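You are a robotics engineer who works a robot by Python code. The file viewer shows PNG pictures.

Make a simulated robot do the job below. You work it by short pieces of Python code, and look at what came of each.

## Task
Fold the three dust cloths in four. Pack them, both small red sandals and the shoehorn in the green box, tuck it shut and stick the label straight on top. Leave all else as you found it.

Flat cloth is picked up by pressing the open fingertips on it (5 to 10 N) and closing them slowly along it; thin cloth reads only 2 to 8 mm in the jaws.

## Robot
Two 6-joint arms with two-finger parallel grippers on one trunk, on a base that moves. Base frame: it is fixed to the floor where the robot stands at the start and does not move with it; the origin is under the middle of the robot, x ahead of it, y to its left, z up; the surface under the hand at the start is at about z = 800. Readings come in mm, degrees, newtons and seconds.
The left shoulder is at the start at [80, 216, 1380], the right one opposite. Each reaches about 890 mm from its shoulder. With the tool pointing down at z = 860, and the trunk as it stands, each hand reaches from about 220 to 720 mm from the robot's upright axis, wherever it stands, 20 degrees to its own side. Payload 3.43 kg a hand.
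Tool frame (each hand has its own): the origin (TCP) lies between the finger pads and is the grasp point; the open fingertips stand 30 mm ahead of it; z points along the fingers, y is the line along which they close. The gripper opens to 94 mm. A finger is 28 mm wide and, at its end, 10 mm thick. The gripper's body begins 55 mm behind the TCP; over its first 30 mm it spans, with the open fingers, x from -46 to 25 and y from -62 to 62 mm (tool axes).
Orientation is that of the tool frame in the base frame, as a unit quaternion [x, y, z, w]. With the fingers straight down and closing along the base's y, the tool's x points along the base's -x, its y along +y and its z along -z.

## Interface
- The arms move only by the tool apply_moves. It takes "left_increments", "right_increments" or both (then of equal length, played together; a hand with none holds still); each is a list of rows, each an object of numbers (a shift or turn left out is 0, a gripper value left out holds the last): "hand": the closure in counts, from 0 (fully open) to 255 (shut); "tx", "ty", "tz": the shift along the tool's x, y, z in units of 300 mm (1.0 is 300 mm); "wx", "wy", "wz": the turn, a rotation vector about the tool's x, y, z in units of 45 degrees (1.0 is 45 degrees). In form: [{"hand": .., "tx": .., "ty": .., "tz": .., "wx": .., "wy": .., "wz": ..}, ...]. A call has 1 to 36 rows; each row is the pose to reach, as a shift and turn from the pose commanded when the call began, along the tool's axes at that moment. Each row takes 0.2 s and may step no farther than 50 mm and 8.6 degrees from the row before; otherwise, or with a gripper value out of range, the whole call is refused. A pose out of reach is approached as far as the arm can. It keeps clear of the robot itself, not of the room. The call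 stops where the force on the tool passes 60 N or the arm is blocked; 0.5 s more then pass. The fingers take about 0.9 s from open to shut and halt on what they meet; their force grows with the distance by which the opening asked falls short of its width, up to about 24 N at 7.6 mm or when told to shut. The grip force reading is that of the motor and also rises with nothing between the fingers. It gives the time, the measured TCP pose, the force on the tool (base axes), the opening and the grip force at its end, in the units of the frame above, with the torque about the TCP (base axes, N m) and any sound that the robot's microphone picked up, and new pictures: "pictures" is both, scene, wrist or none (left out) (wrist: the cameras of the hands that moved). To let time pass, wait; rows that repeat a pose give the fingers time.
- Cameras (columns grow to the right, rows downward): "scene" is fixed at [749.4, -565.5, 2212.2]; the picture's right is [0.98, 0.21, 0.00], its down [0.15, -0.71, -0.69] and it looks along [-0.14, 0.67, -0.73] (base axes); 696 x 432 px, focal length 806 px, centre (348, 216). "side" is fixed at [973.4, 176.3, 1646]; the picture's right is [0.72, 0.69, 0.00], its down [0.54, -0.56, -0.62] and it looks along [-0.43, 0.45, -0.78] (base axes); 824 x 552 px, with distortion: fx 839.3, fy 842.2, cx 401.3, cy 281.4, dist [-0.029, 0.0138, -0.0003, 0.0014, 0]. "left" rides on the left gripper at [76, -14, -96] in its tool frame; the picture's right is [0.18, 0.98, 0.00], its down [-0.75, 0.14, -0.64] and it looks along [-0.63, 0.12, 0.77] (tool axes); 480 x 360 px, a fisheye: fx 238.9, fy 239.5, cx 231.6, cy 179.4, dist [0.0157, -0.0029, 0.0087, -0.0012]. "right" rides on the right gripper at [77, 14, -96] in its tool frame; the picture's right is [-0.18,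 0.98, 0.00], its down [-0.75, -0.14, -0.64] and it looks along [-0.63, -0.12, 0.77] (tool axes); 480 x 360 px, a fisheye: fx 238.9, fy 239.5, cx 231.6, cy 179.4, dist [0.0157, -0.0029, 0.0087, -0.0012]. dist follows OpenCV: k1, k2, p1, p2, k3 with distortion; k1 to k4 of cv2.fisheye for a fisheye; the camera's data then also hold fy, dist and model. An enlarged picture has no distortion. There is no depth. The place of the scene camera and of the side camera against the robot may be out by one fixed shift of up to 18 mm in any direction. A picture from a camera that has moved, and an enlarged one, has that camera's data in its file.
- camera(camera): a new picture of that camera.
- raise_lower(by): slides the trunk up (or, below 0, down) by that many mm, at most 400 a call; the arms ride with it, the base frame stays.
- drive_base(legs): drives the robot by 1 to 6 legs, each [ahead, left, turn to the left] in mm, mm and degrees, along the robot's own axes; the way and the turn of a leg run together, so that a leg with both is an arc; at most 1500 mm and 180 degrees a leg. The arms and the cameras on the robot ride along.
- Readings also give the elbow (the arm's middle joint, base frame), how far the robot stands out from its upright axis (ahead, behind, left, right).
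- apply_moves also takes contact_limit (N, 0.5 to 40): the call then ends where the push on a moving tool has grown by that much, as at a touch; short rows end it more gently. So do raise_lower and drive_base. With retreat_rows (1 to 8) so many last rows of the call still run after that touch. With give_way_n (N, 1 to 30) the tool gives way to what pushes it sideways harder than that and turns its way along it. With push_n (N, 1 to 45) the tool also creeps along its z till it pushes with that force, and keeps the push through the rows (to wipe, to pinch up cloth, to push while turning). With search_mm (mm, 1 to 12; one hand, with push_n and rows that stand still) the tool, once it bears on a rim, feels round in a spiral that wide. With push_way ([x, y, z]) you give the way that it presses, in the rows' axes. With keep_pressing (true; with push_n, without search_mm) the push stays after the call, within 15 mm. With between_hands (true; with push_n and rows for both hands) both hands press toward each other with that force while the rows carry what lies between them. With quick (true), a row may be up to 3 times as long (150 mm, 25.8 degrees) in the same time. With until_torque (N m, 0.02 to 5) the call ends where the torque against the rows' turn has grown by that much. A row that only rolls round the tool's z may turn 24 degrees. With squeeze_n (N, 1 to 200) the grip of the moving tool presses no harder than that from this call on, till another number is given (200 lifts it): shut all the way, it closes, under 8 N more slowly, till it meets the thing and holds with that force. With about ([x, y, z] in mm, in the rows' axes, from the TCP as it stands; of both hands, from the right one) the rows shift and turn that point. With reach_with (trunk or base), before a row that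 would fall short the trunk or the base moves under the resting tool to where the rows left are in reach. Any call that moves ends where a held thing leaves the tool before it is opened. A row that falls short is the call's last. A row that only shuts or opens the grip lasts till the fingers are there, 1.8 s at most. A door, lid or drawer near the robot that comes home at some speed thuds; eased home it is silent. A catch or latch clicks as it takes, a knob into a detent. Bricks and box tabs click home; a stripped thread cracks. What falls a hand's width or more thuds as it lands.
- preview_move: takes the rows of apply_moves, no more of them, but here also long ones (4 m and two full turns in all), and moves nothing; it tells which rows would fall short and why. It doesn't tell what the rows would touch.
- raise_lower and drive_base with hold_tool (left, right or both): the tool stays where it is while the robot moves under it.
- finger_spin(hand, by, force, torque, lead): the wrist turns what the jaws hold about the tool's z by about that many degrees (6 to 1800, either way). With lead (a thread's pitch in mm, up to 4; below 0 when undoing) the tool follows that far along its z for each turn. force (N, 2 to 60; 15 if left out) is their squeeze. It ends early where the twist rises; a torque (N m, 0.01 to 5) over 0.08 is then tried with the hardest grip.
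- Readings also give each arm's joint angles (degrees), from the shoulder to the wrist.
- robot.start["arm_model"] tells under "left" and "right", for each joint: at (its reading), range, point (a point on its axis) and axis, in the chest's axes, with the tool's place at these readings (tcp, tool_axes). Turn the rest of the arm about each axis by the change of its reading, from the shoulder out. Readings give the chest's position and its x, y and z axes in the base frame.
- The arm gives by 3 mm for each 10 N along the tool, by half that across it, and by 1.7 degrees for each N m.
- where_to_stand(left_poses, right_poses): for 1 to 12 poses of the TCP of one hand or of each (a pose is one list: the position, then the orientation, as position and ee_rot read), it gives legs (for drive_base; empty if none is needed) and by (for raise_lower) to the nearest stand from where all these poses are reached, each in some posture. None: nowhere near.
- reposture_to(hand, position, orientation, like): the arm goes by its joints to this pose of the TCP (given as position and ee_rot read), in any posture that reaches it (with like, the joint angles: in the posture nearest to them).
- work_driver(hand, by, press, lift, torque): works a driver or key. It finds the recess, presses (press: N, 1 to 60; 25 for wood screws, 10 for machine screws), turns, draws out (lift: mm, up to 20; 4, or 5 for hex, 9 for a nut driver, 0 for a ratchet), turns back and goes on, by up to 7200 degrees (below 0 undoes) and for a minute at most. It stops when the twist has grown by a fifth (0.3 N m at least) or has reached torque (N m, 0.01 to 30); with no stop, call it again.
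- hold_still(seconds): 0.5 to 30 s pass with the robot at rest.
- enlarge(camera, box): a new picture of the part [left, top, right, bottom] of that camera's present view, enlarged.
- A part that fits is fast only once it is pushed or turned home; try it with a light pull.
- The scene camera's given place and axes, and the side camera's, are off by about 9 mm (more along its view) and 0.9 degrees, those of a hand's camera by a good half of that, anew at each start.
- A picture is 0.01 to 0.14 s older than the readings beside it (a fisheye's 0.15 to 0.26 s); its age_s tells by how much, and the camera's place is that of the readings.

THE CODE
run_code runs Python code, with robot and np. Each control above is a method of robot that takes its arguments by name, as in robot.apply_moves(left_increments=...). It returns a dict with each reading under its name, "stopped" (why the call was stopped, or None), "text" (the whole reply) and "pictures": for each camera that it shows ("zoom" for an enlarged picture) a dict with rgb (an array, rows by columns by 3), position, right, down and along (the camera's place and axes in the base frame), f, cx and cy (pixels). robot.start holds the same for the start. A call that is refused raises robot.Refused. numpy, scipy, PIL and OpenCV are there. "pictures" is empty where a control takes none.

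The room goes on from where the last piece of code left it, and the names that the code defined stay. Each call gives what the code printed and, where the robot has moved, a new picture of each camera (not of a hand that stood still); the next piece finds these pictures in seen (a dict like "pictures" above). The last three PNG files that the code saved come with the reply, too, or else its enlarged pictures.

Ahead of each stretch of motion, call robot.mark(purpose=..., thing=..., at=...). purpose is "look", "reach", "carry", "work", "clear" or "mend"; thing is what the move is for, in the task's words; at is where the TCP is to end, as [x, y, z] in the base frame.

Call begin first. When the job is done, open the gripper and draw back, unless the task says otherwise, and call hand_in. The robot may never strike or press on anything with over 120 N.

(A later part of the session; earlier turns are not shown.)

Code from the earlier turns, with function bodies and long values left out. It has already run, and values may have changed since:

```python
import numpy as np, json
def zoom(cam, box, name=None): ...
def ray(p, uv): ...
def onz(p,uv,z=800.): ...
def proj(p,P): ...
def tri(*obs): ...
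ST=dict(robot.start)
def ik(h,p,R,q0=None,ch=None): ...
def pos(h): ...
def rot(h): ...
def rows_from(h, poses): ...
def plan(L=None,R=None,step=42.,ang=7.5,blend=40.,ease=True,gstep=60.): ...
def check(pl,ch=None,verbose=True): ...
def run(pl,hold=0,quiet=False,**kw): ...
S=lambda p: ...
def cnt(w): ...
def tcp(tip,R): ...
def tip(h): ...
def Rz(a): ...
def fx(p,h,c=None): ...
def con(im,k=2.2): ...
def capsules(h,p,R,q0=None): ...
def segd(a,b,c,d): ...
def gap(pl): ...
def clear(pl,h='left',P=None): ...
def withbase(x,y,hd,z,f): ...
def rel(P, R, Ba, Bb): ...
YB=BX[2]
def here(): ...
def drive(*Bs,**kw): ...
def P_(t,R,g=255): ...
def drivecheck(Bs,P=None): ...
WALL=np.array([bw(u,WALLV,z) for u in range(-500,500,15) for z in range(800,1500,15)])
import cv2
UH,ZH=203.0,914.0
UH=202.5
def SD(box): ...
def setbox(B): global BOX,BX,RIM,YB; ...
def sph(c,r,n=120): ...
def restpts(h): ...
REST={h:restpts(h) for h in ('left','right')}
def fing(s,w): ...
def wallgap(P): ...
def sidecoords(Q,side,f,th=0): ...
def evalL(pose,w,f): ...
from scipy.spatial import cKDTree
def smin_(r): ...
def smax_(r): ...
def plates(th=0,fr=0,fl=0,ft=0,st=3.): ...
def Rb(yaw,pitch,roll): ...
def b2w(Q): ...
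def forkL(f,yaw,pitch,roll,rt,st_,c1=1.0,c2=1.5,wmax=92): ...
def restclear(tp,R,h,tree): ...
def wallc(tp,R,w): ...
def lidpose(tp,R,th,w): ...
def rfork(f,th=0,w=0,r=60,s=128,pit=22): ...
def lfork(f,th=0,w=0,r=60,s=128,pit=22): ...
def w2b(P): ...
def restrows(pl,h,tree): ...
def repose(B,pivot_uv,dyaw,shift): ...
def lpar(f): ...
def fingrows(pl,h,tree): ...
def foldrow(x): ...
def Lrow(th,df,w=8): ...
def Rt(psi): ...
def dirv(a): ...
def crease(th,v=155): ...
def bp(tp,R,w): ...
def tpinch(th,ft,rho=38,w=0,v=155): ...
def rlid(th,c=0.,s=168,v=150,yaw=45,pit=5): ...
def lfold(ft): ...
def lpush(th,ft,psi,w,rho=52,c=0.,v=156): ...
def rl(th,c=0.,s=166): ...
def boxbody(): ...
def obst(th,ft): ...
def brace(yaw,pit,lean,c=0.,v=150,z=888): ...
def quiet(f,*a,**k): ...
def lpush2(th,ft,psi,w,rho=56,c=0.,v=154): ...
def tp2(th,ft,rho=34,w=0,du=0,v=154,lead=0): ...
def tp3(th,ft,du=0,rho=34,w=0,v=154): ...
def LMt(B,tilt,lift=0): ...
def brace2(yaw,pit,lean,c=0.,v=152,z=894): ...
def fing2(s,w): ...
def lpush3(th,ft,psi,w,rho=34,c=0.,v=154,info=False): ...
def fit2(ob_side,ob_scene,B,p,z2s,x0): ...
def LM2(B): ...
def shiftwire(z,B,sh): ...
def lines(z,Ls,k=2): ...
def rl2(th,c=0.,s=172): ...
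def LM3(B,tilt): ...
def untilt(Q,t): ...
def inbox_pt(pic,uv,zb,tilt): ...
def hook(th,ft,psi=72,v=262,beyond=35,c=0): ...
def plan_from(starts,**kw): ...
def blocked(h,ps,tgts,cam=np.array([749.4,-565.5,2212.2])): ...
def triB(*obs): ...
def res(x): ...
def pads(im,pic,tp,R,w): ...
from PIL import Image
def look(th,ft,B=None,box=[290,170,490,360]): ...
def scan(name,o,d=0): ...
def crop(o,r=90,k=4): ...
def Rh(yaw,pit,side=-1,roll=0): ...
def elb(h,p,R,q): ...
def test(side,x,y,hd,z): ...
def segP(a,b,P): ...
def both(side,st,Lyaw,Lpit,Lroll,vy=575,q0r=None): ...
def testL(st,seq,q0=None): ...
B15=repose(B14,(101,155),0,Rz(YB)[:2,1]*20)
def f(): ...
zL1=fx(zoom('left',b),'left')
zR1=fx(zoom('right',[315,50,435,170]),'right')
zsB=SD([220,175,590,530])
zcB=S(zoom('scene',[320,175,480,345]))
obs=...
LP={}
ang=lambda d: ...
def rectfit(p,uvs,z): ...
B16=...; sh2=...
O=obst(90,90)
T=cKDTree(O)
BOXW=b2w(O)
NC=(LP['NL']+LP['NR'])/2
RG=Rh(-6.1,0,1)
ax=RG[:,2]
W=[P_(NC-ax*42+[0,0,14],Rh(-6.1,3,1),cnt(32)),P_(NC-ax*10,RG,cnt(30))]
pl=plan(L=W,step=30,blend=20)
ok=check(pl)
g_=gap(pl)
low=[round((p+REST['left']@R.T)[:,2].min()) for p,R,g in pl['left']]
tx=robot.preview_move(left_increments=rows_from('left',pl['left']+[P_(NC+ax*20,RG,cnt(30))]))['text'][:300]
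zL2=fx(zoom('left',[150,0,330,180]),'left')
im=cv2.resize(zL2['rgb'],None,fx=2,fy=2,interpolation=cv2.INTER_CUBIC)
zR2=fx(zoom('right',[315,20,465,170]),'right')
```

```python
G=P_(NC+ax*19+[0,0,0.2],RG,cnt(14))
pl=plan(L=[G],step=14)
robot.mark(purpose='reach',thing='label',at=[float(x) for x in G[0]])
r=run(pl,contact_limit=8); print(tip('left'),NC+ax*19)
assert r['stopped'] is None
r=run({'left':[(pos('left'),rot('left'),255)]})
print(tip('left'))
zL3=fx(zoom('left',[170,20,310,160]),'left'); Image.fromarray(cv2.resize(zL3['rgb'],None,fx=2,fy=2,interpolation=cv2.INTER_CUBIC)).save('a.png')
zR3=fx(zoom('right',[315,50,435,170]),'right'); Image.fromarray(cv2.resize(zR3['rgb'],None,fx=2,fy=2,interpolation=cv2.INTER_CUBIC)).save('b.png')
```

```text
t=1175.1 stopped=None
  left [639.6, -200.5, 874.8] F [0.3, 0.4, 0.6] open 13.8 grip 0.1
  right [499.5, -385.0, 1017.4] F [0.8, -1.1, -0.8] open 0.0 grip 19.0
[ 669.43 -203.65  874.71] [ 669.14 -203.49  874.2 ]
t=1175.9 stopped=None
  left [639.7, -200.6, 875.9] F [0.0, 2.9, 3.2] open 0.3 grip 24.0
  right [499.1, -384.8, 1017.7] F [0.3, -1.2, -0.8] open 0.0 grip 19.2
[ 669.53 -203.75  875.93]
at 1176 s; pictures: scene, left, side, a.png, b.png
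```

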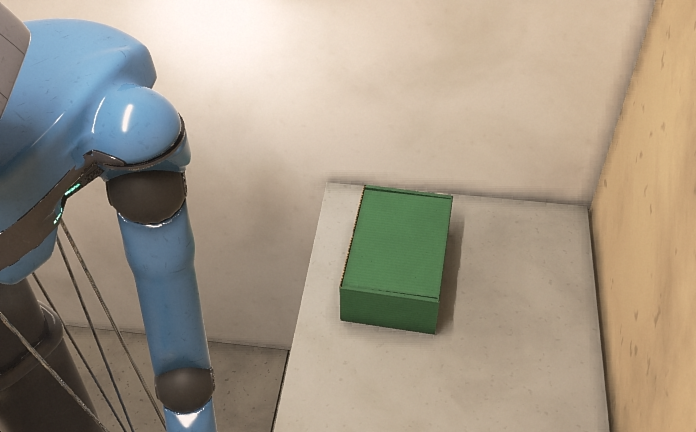

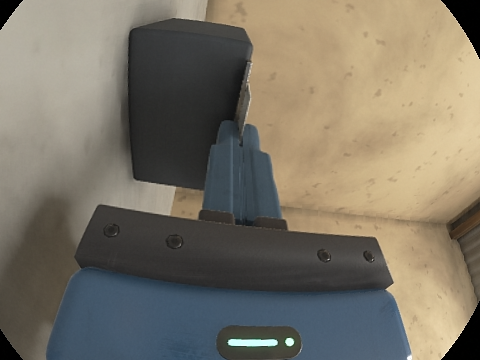

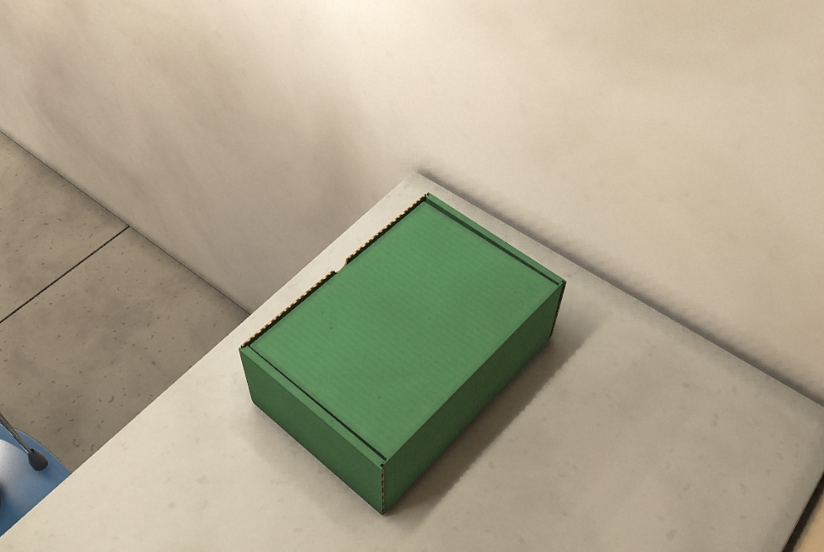

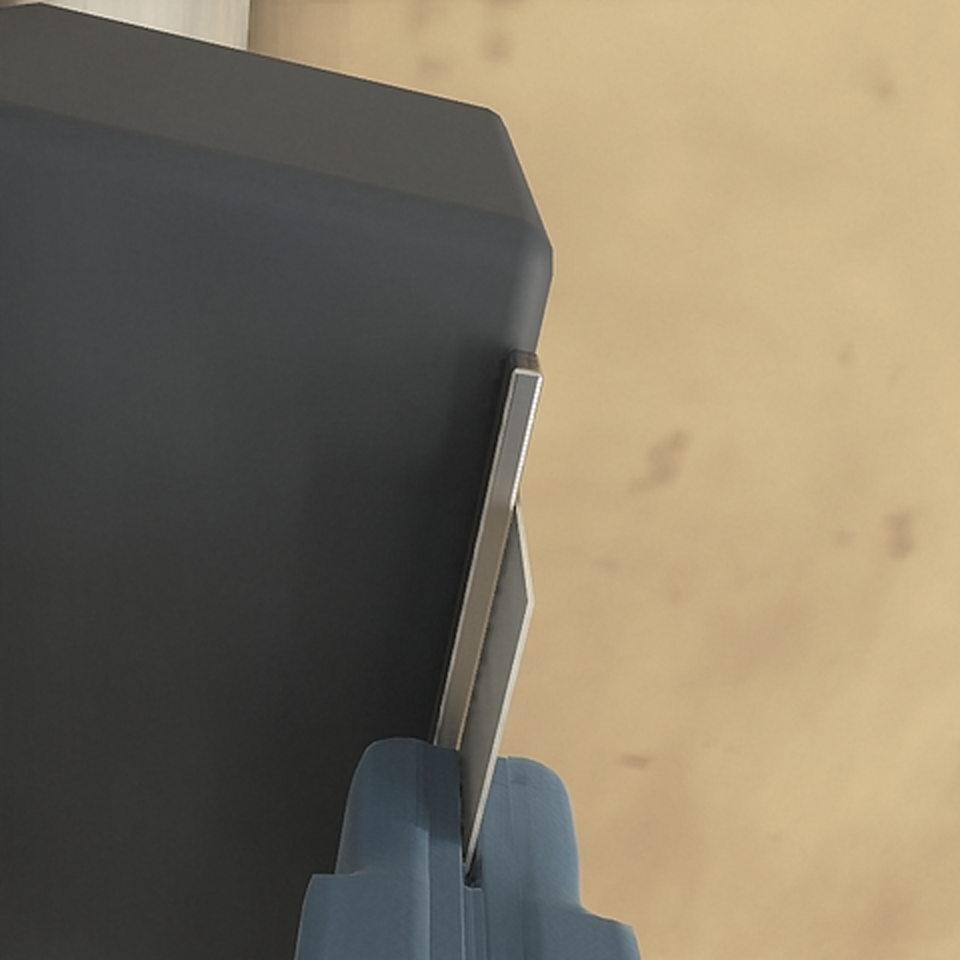

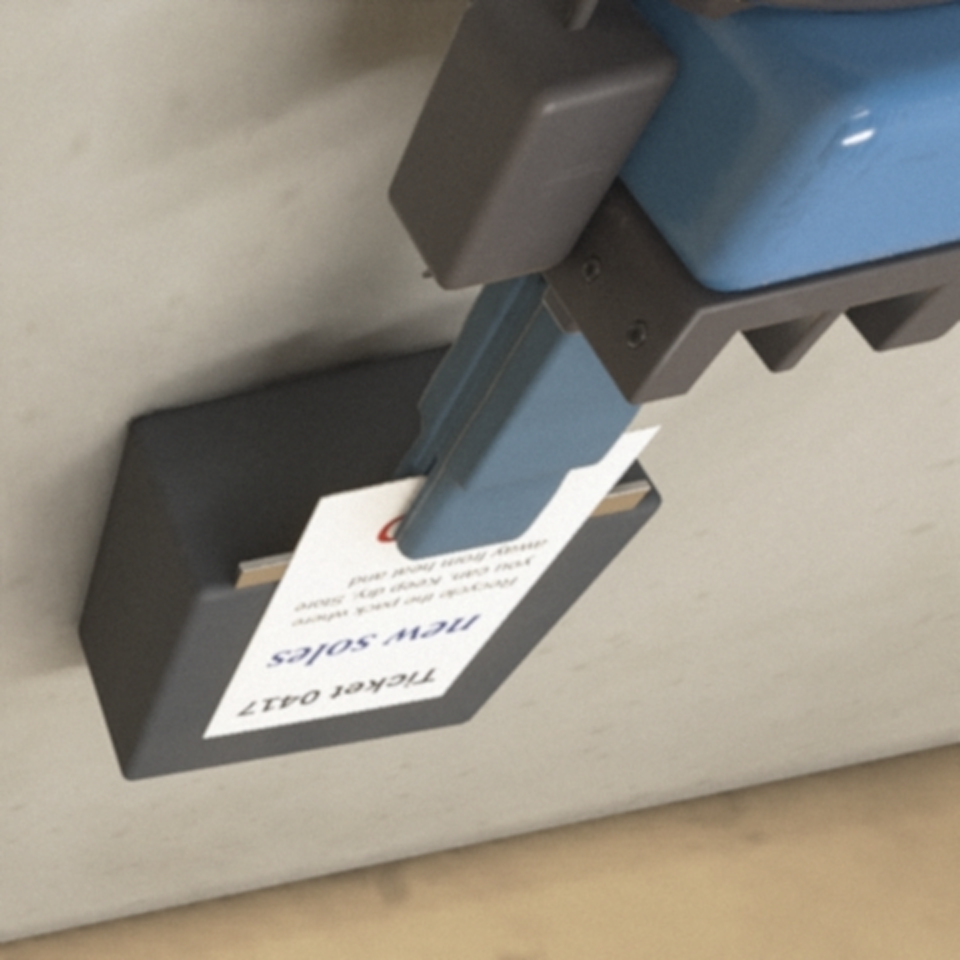

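```python
p,R=pos('left'),rot('left')
W=[(p-ax*12+[0,0,3],R,255),(p-ax*30+[0,0,14],R,255)]
pl=plan(L=W,step=7,blend=6)
robot.mark(purpose='carry',thing='label',at=[float(x) for x in W[-1][0]])
r=run(pl,contact_limit=12); print(r['text'][-200:])
zL3=fx(zoom('left',[150,0,330,180]),'left'); Image.fromarray(cv2.resize(zL3['rgb'],None,fx=2,fy=2,interpolation=cv2.INTER_CUBIC)).save('a.png')
zR3=fx(zoom('right',[315,50,435,170]),'right'); Image.fromarray(cv2.resize(zR3['rgb'],None,fx=2,fy=2,interpolation=cv2.INTER_CUBIC)).save('b.png')
```

```text
t=1177.4 stopped=stopped in row 4 (left hand): the force on the tool changed by as much as was asked; the commanded pose now lies on the row's line, as far along as the tool got
  left [626.3, -198.9, 879.0] F [1.0, -0.3, 0.4] open 0.3 grip 23.9
  right [499.1, -385.0, 1017.7] F [1.8, -3.2, 1.4] open 0.0 grip 18.9
]]
stops so far: 2, the hardest at 66 N
stopped in row 4 (left hand): the force on the tool changed by as much as was asked; the commanded pose now lies on the row's line, as far along as the tool got
at 1177 s; pictures: scene, left, side, a.png, b.png
```

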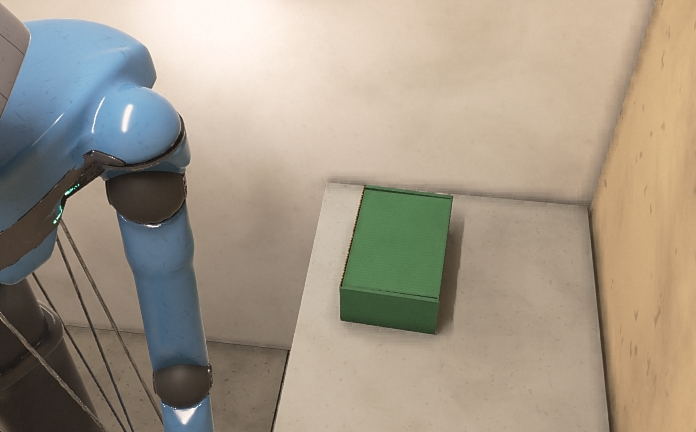

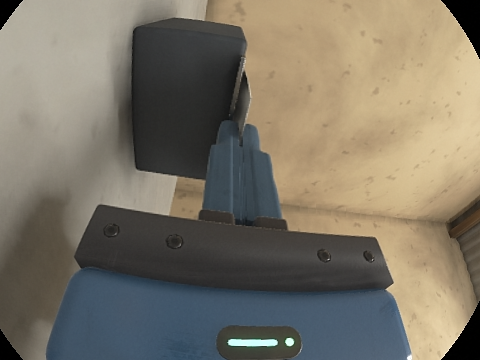

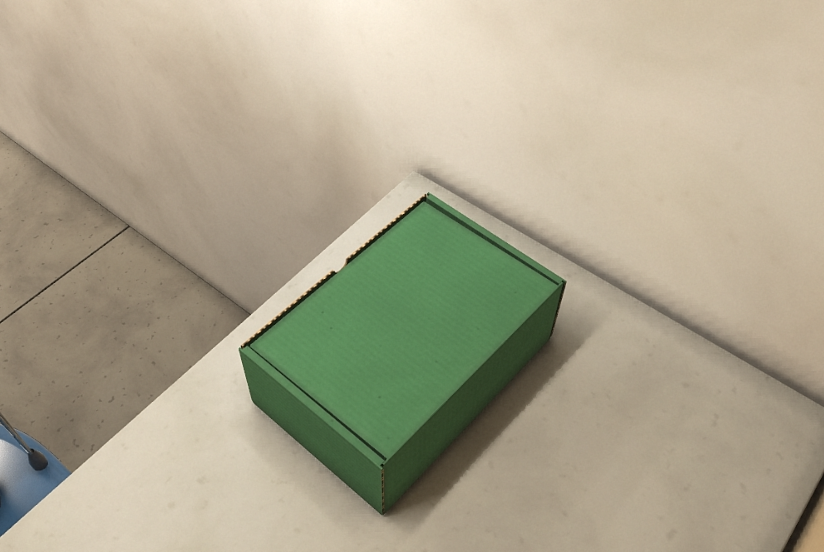

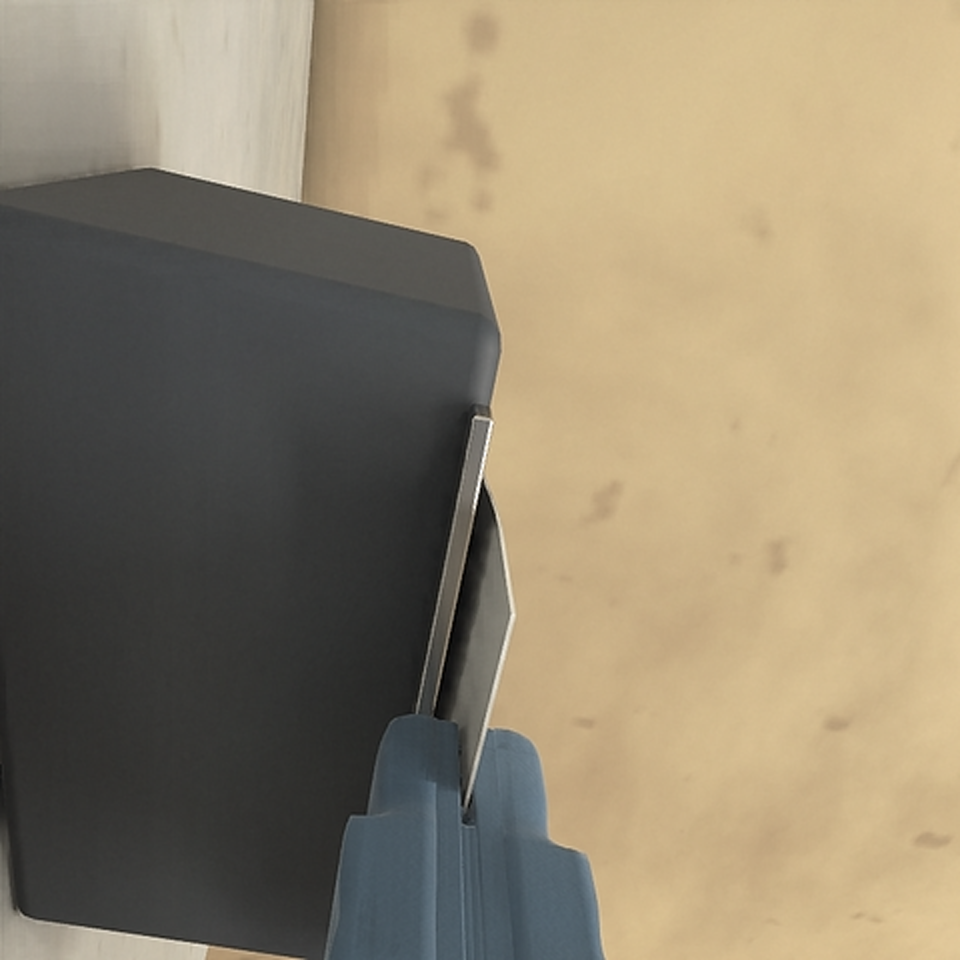

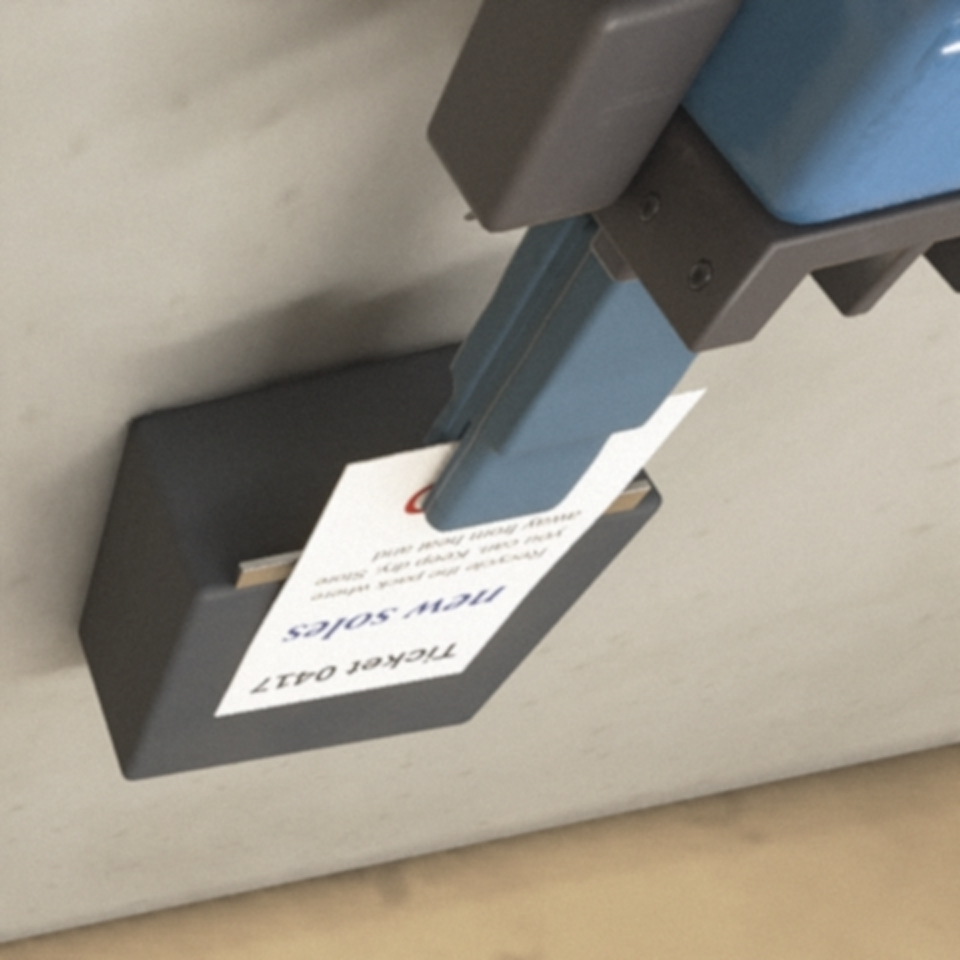

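```python
p,R=pos('left'),rot('left')
Rc=Rh(-12,8,1)
W=[(p-ax*12+[0,0,45],Rh(-6.1,1,1),255),P_([600,-165,1010],Rc,255)]
pl=plan(L=W,step=32,blend=20); ok=check(pl); g_=gap(pl); assert ok and g_>40
robot.mark(purpose='carry',thing='label',at=[float(x) for x in W[-1][0]])
r=run(pl)
zL4=fx(zoom('left',[130,0,330,200]),'left'); Image.fromarray(cv2.resize(zL4['rgb'],None,fx=2,fy=2,interpolation=cv2.INTER_CUBIC)).save('a.png')
zR4=fx(zoom('right',[320,30,480,230]),'right'); Image.fromarray(cv2.resize(zR4['rgb'],None,fx=2,fy=2,interpolation=cv2.INTER_CUBIC)).save('b.png')
```

```text
left 6 rows; worst ik err 0.0 
   qmin [ -49.32   -8.43    0.     57.62 -100.08  -66.37  -11.83] qmax [-44.92   9.5    0.   105.5  -77.59 -63.88  24.93] 
   qend [-49.32  -8.43   0.   105.5  -77.59 -64.48 -11.83]
least gap between arms 111 (parts 3,4) at row 3
t=1179.0 stopped=None
  left [571.1, -159.3, 1013.0] F [2.3, 0.7, 0.7] open 0.3 grip 24.0
  right [499.4, -384.9, 1017.5] F [-0.6, -3.0, 1.4] open 0.0 grip 19.0
at 1179 s; pictures: scene, left, side, a.png, b.png
```

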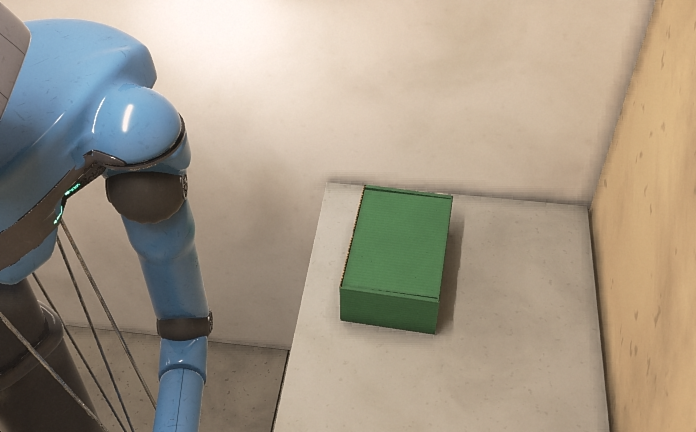

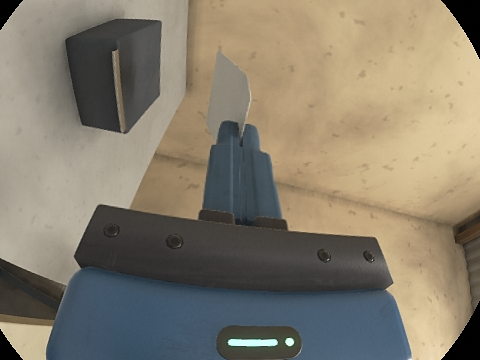

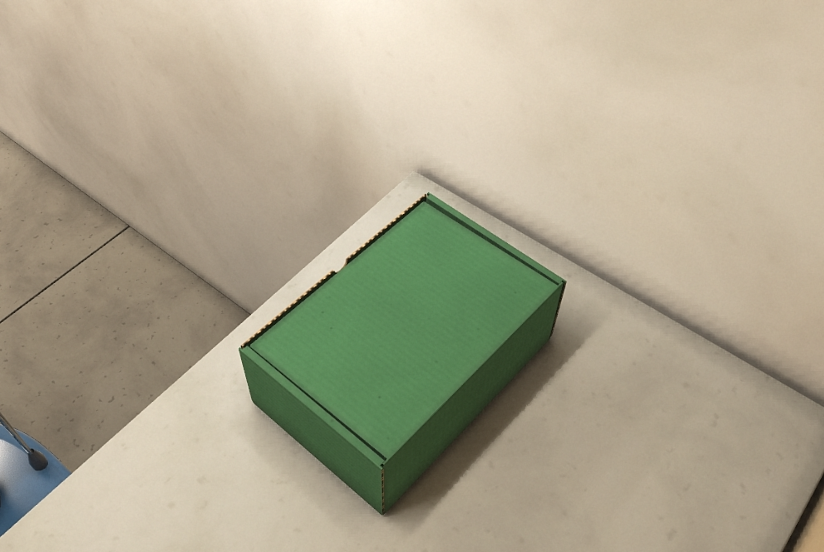

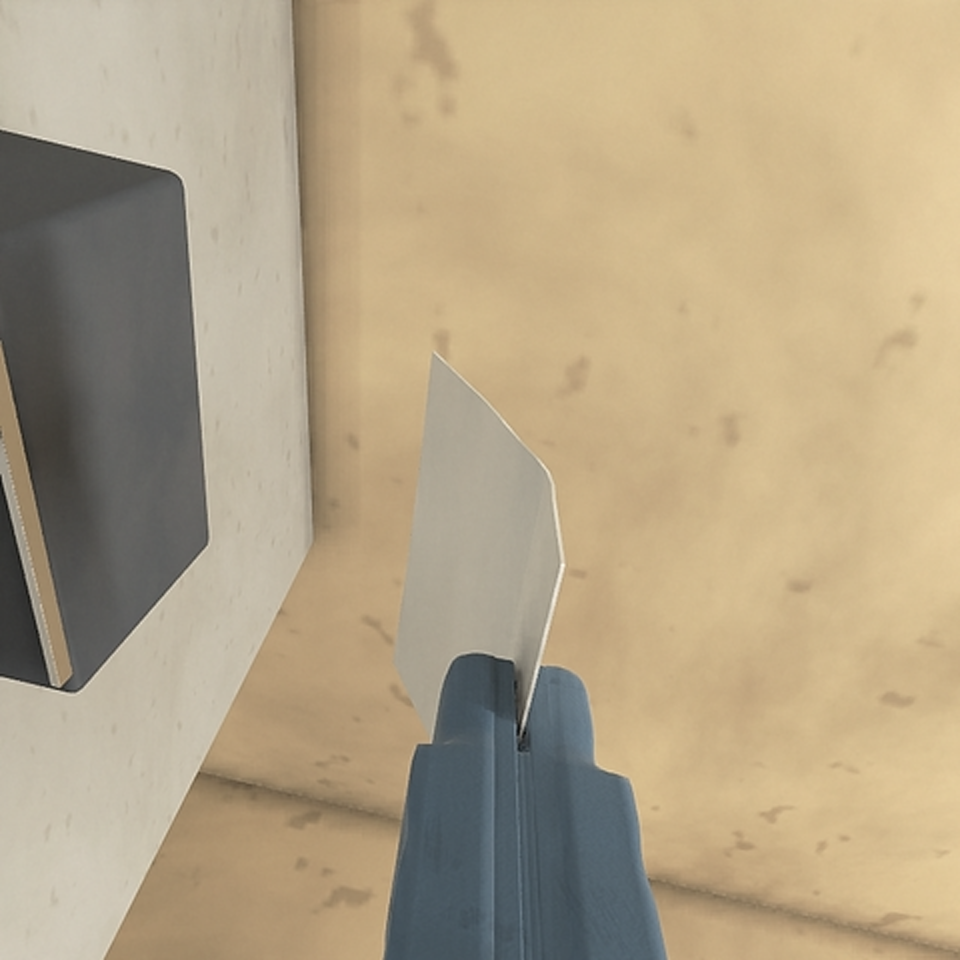

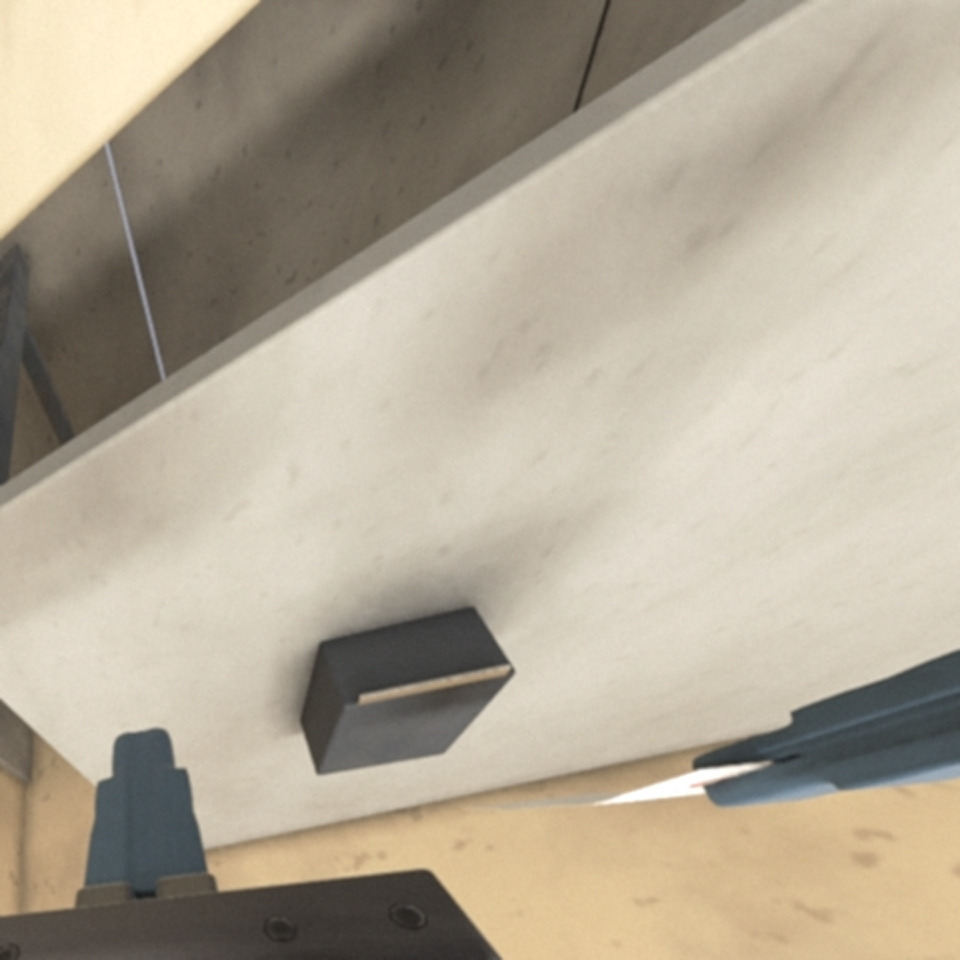

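```python
p,R=pos('left'),rot('left'); tp=tip('left')
def tf(z,uv,xs):
    o,d=ray(z,np.array(uv)/2); o=R.T@(o-tp); d=R.T@d; t=(xs-o[0])/d[0]; return (o+t*d).round(1)
print('NL',tf(zL4,(565,567),38.2),'kink',tf(zL4,(549,470),38.2),'FL',tf(zL4,(433,351),38.2),'FR',tf(zL4,(394,664),-38.2))
def lidz(u,th=91.7): return ZH+1.5+(UH-u)*np.cos(np.radians(th))
print([round(lidz(u),1) for u in (45,100,160)])
def ev(st,ryaw,rp):
    def f():
        RL_=Rz(YB)@Rh(0,8,1); pl_=tcp(b2w([66,154.5,932])[0],RL_); ql,el=ik('left',pl_,RL_,np.array([-30,-10,0,97,-60,-20,-20.])); CL=capsules('left',pl_,RL_,ql)
        pb=pl_-RL_[:,2]*70; qb,eb=ik('left',pb,RL_,ql); CB=capsules('left',pb,RL_,qb)
        out=['L',ql[[0,1,3,4,5,6]].round().tolist(),round(el),'wall',round(min(segP(a,b,WALL)-r for a,b,r in CB))]
        for u,C_ in ((148,CL),(105,CL),(55,CB)):
            P=bp(np.array([u,154.5,lidz(u)]),Rb(ryaw,rp,0),0); qr,er=ik('right',P[0],P[1],np.array([-24,14,0,98,1,-100,-5.])); CR=capsules('right',P[0],P[1],qr)
            out+=[u,qr[[0,1,3,4,5,6]].round().tolist(),round(er),round(min(segd(a,b,c,d)-r1-r2 for a,b,r1 in C_ for c,d,r2 in CR))]
        return out
    return withbase(*st,1404,f)
for st in [(70,400,10),(70,400,0),(90,380,10),(70,420,15)]:
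    print(st,*ev(st,90,0))
```

```text
NL [ 38.2   0.9 -18.5] kink [38.2  0.7 23.4] FL [ 38.2 -23.   99.3] FR [-38.2 -22.8  92.6]
[np.float64(910.8), np.float64(912.5), np.float64(914.2)]
(70, 400, 10) L [-23.0, -15.0, 97.0, -88.0, -14.0, 0.0] 0 wall 90 148 [-28.0, 49.0, 40.0, -0.0, -89.0, -53.0] 0 46 105 [-30.0, 40.0, 57.0, -0.0, -97.0, -51.0] 0 11 55 [-34.0, 32.0, 70.0, -0.0, -102.0, -48.0] 0 25
(70, 400, 0) L [-12.0, -21.0, 102.0, -95.0, -14.0, 7.0] 0 wall 88 148 [-37.0, 63.0, 12.0, -0.0, -74.0, -54.0] 14 46 105 [-39.0, 50.0, 36.0, -0.0, -87.0, -52.0] 0 11 55 [-42.0, 40.0, 57.0, -0.0, -96.0, -49.0] 0 25
(90, 380, 10) L [-19.0, -19.0, 100.0, -93.0, -10.0, 4.0] 0 wall 114 148 [-30.0, 48.0, 42.0, -0.0, -90.0, -51.0] 0 46 105 [-33.0, 39.0, 58.0, -0.0, -97.0, -48.0] 0 11 55 [-37.0, 32.0, 70.0, -0.0, -102.0, -45.0] 0 25
(70, 420, 15) L [-31.0, -11.0, 94.0, -86.0, -18.0, -1.0] 0 wall 68 148 [-21.0, 40.0, 56.0, -0.0, -96.0, -55.0] 0 46 105 [-24.0, 33.0, 69.0, -0.0, -102.0, -52.0] 0 11 55 [-28.0, 26.0, 80.0, -0.0, -106.0, -49.0] 0 25
at 1179 s; pictures: none, as the robot has not moved
```

```python
SB=(70,412,13)
d1=drivecheck([SB],BOXW); d2=drivecheck([SB],WALL); assert d1>40 and d2>60
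pe,Re=rel(pos('left'),rot('left'),here(),SB); print(pe)
robot.mark(purpose='carry',thing='label',at=[float(x) for x in pe])
r=drive(SB)
print(w2b(tip('left')),w2b(tip('right')),ST['left_joint angles'],ST['right_joint angles'])
```

```text
(np.float64(45.8471171646424), 'left', 4, (np.float64(95.0), np.float64(359.0), np.float64(7.0)))
(np.float64(111.2750049439363), 'left', 0, (np.float64(70.0), np.float64(412.0), np.float64(13.0)))
[ 525.37  550.59 1013.  ]
t=1182.1 stopped=None
  left [529.3, 549.6, 1013.6] F [-0.5, 1.9, 0.2] open 0.3 grip 23.9
  right [613.0, 328.2, 1017.1] F [0.8, -1.8, 0.4] open 0.0 grip 18.9
base [72.7, 417.8, 12.7] chest [73.7, 413.0, 1404.2]
[[  33.32  142.17 1009.61]] [[ 96.86 -87.54 990.17]] [-49.5, -8.4, 0.0, 105.2, -78.1, -64.5, -11.5] [1.8, 4.0, 0.0, 122.0, 7.8, -100.8, -14.4]
at 1182 s; pictures: scene, right, left, side
```

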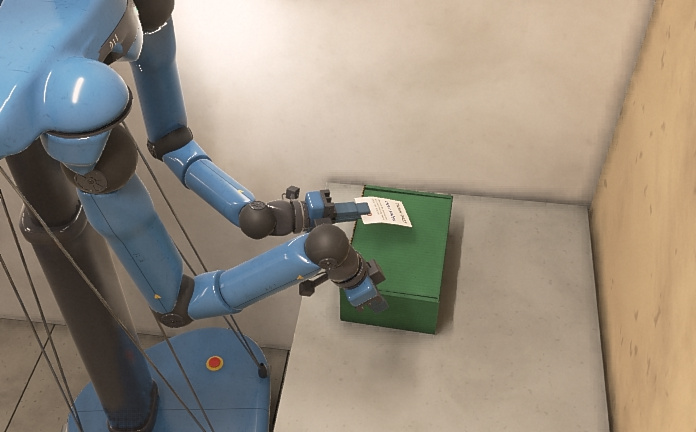

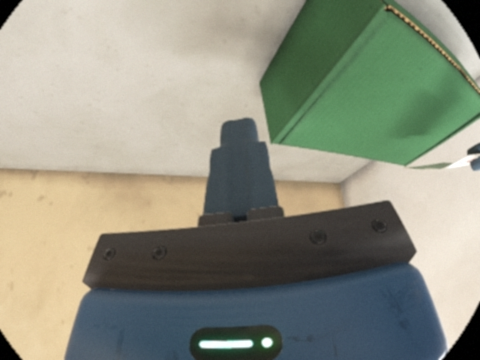

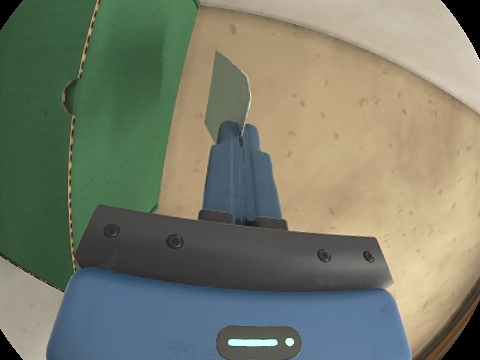

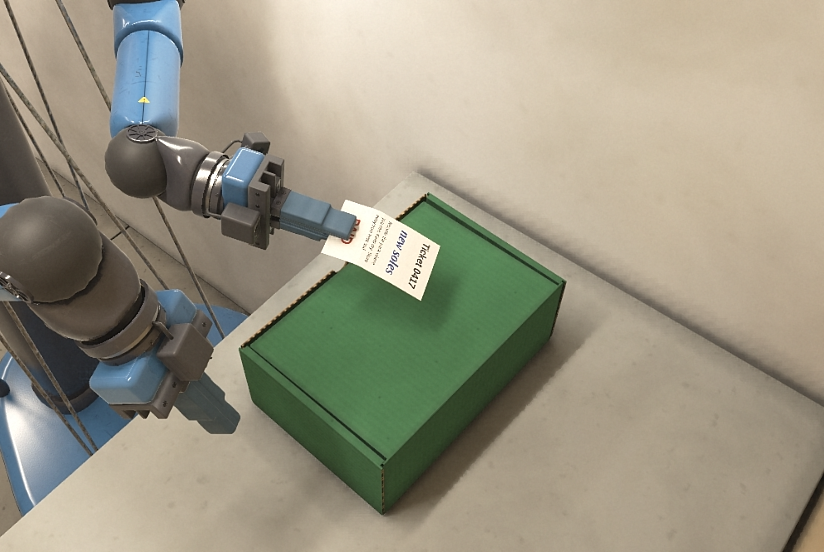

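```python
RP=Rh(0,8,1)
W=[bp(np.array([62,153,992.]),Rh(3,8,1),0),bp(np.array([68,154.5,963.]),RP,0)]
pl=plan(L=W,step=25,ang=6,blend=15); ok=check(pl); g_=gap(pl); w_=clear(pl,'left',WALL)
rr_=restrows(pl,'left',T); print(rr_,fingrows(pl,'left',T)); assert ok and g_>40 and w_>40 and rr_.min()>12
robot.mark(purpose='carry',thing='label',at=[float(x) for x in W[-1][0]])
r=run(pl); print(w2b(tip('left')),Rz(-YB)@rot('left'))
zs=SD([220,175,590,530]); Image.fromarray(cv2.resize(con(zs['rgb'],1.1),None,fx=2,fy=2,interpolation=cv2.INTER_CUBIC)).save('b.png')
zc_=S(zoom('scene',[320,175,480,345])); Image.fromarray(cv2.resize(con(zc_['rgb'],1.1),None,fx=2,fy=2,interpolation=cv2.INTER_CUBIC)).save('c.png')
zL5=fx(zoom('left',[130,0,330,200]),'left'); Image.fromarray(cv2.resize(zL5['rgb'],None,fx=2,fy=2,interpolation=cv2.INTER_CUBIC)).save('a.png')
```

```text
left 6 rows; worst ik err 0.0 
   qmin [-47.69 -14.69   0.   102.12 -77.28 -59.86 -21.56] qmax [-28.31  -9.63   0.   107.85 -66.99 -17.81 -12.11] 
   qend [-28.31 -14.14   0.   102.12 -69.88 -17.81 -18.55]
least gap between arms 120 (parts 5,4) at row 0
left arm to obstacle: 96 (part 0, row 2)
[54. 50. 46. 42. 28. 24.] [77. 72. 68. 62. 44. 33.]
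t=1183.7 stopped=None
  left [560.6, 576.7, 967.4] F [-1.2, -0.2, 1.3] open 0.3 grip 23.4
  right [612.5, 330.1, 1017.5] F [0.8, -2.3, 2.5] open 0.0 grip 18.9
[[ 67.99 156.02 963.3 ]] [[-0.    0.14  0.99]
 [ 1.    0.    0.  ]
 [-0.    0.99 -0.14]]
at 1184 s; pictures: scene, left, side, b.png, c.png, a.png
```

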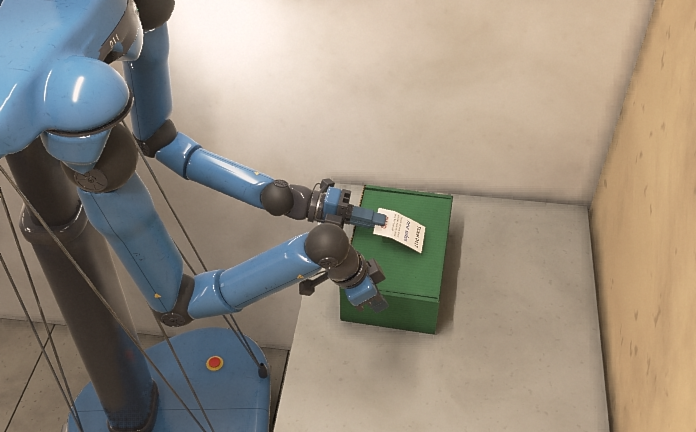

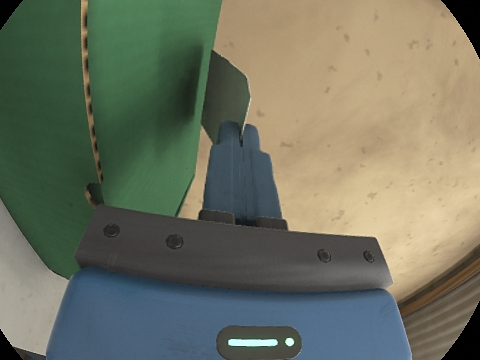

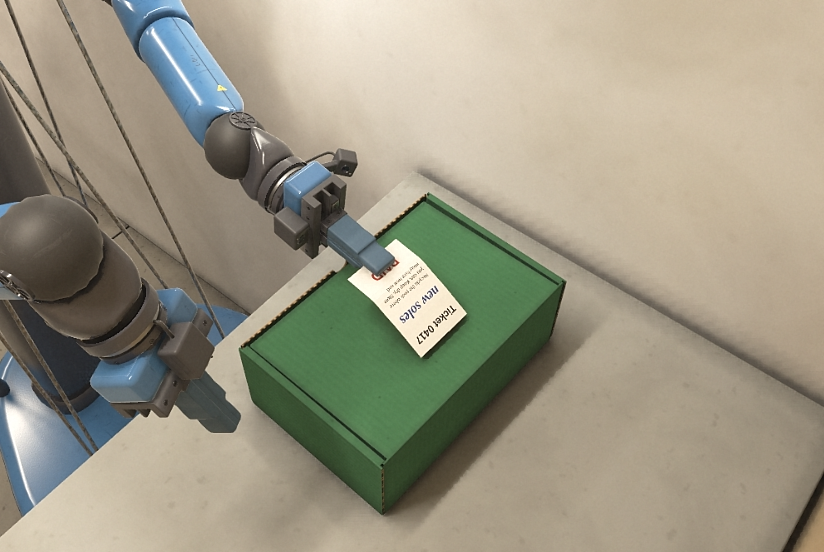

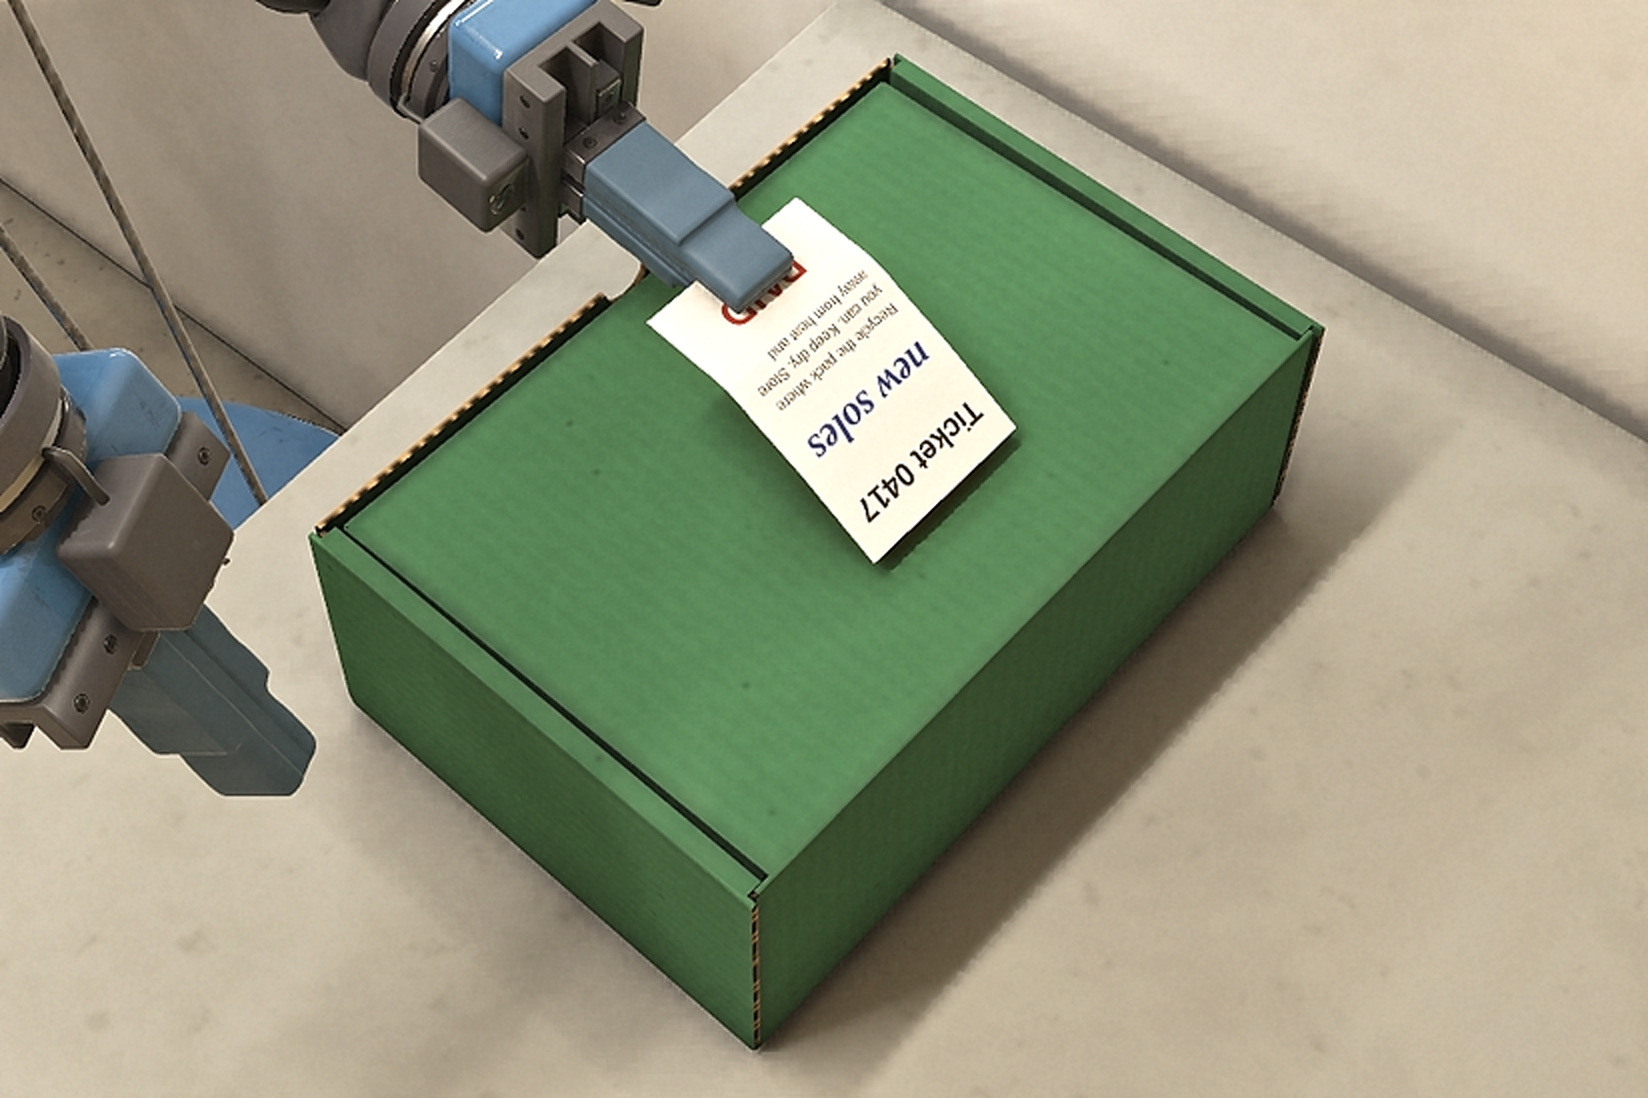

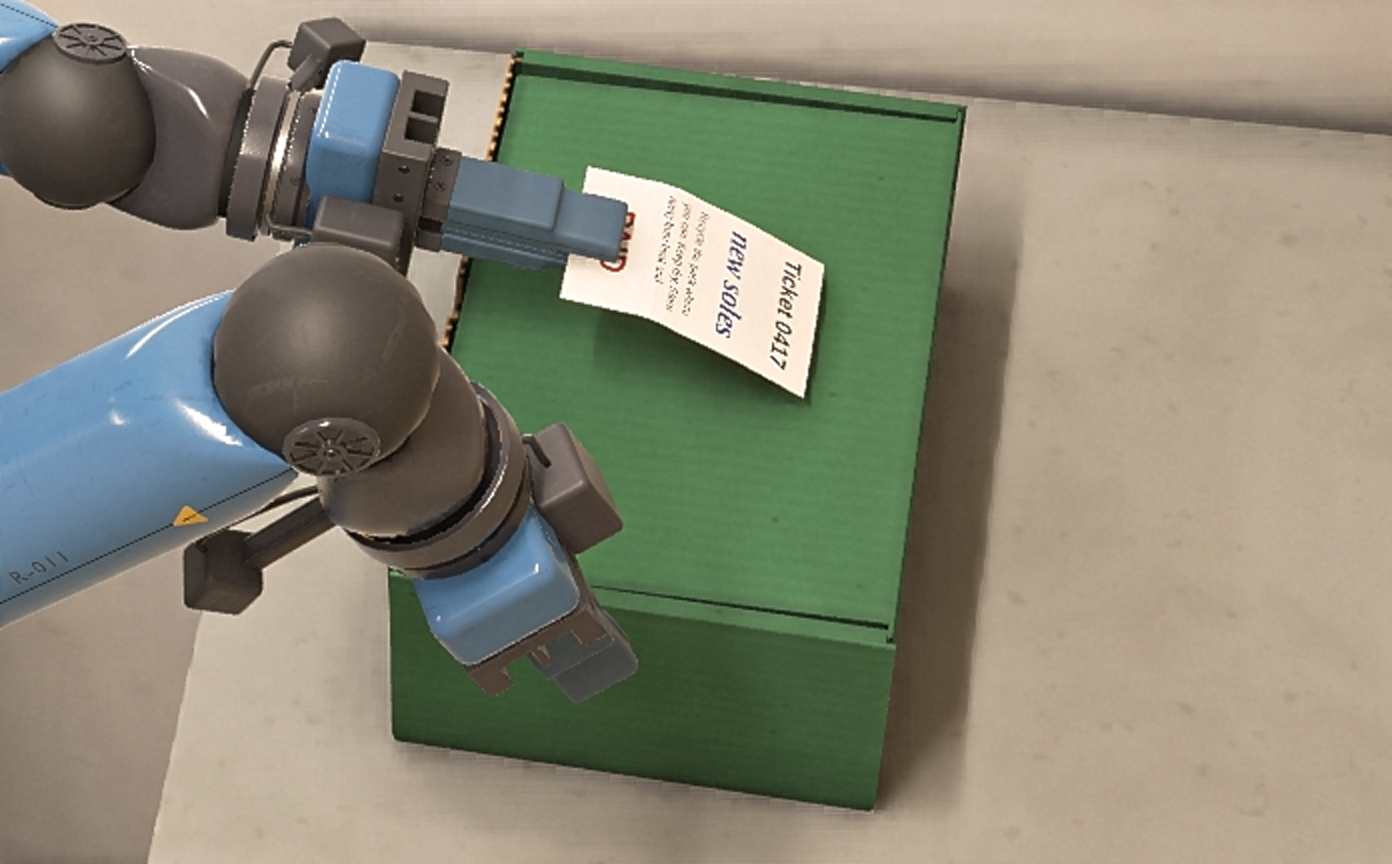

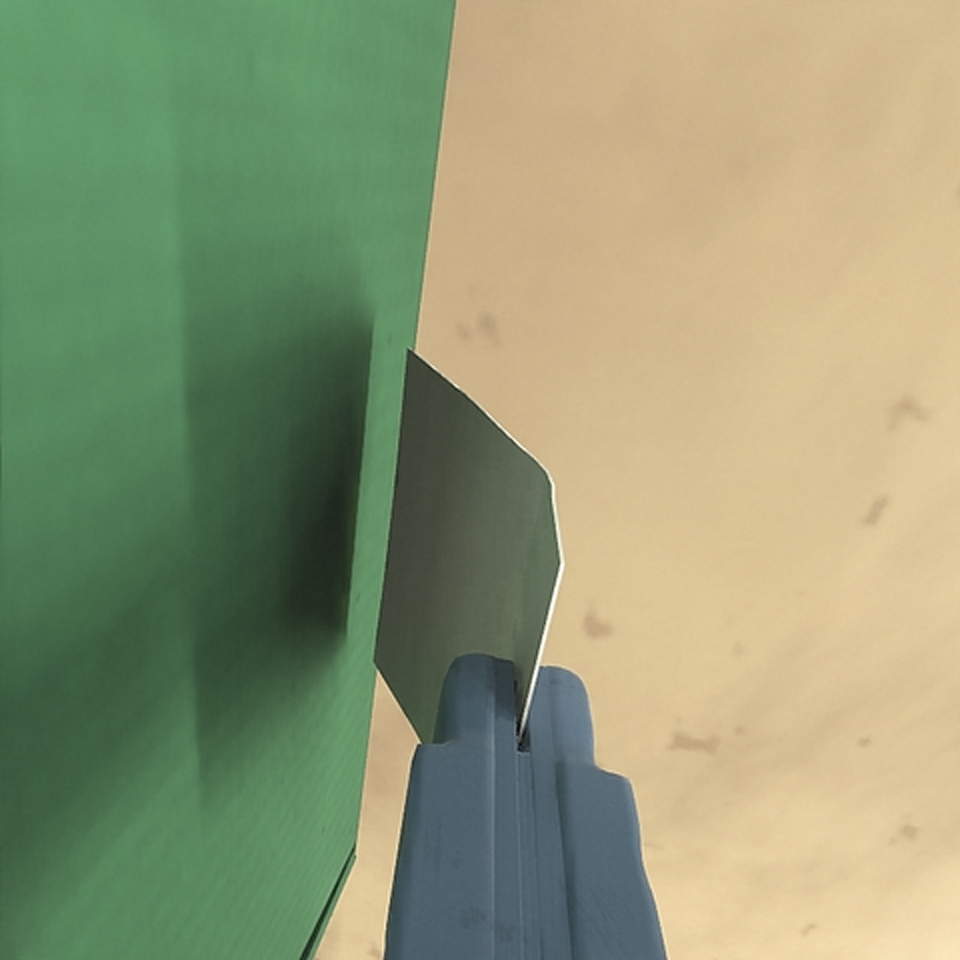

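```python
def dirang(z,a,b,h):
    A,B_=onz(z,np.array(a)/2,h),onz(z,np.array(b)/2,h); return round(ang(B_-A),2),w2b(A)[0].round(1),w2b(B_)[0].round(1)
print('side: label near',*dirang(zs,(647,321),(797,198),966)); print('side: label far',*dirang(zs,(874,563),(1016,428),921))
print('side: lid front',*dirang(zs,(344,528),(886,82),910)); print('side: back',*dirang(zs,(754,905),(1325,328),913)); print('side: right wall',*dirang(zs,(309,536),(754,905),913))
print('scene: label near',*dirang(zc_,(560,298),(588,167),966)); print('scene: label far',*dirang(zc_,(804,398),(824,264),921))
print('scene: front',*dirang(zc_,(388,570),(513,55),913)); print('scene: back',*dirang(zc_,(896,646),(967,107),913))
for k,(a,b) in dict(NR=((647,321),(560,298)),NL=((797,198),(588,167)),FR=((874,563),(804,398)),FL=((1016,428),(824,264))).items():
    X,e=tri((zs,np.array(a)/2),(zc_,(np.array(b)-sh2)/2)); print(k,w2b(X)[0].round(1),e.round(1))
```

```text
side: label near 90.75 [ 49.8 114.5 966. ] [ 50.5 189.4 966. ]
side: label far 91.17 [151.7 115.5 921. ] [151.8 191.  921. ]
side: lid front 91.25 [  3.3  10.5 910. ] [  3.4 295.1 910. ]
side: back 91.14 [202.9  -0.1 913. ] [203.7 306.5 913. ]
side: right wall 1.45 [ -1.3  -0.7 913. ] [202.9  -0.1 913. ]
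scene: label near 91.61 [ 46.4 117.3 966. ] [ 45.9 192.9 966. ]
scene: label far 91.87 [149.  120.4 921. ] [148.2 196.9 921. ]
scene: front 91.4 [ -4.7   7.1 913. ] [ -5.4 306.9 913. ]
scene: back 91.45 [200.1   5.4 913. ] [199.2 310.  913. ]
NR [ 48.9 115.2 963.1] [0.9 0.9]
NL [ 48.6 191.5 961.8] [0.6 0.6]
FR [151.9 115.3 920.8] [0.4 0.4]
FL [151.4 191.7 920. ] [0. 0.]
at 1184 s; pictures: none, as the robot has not moved
```

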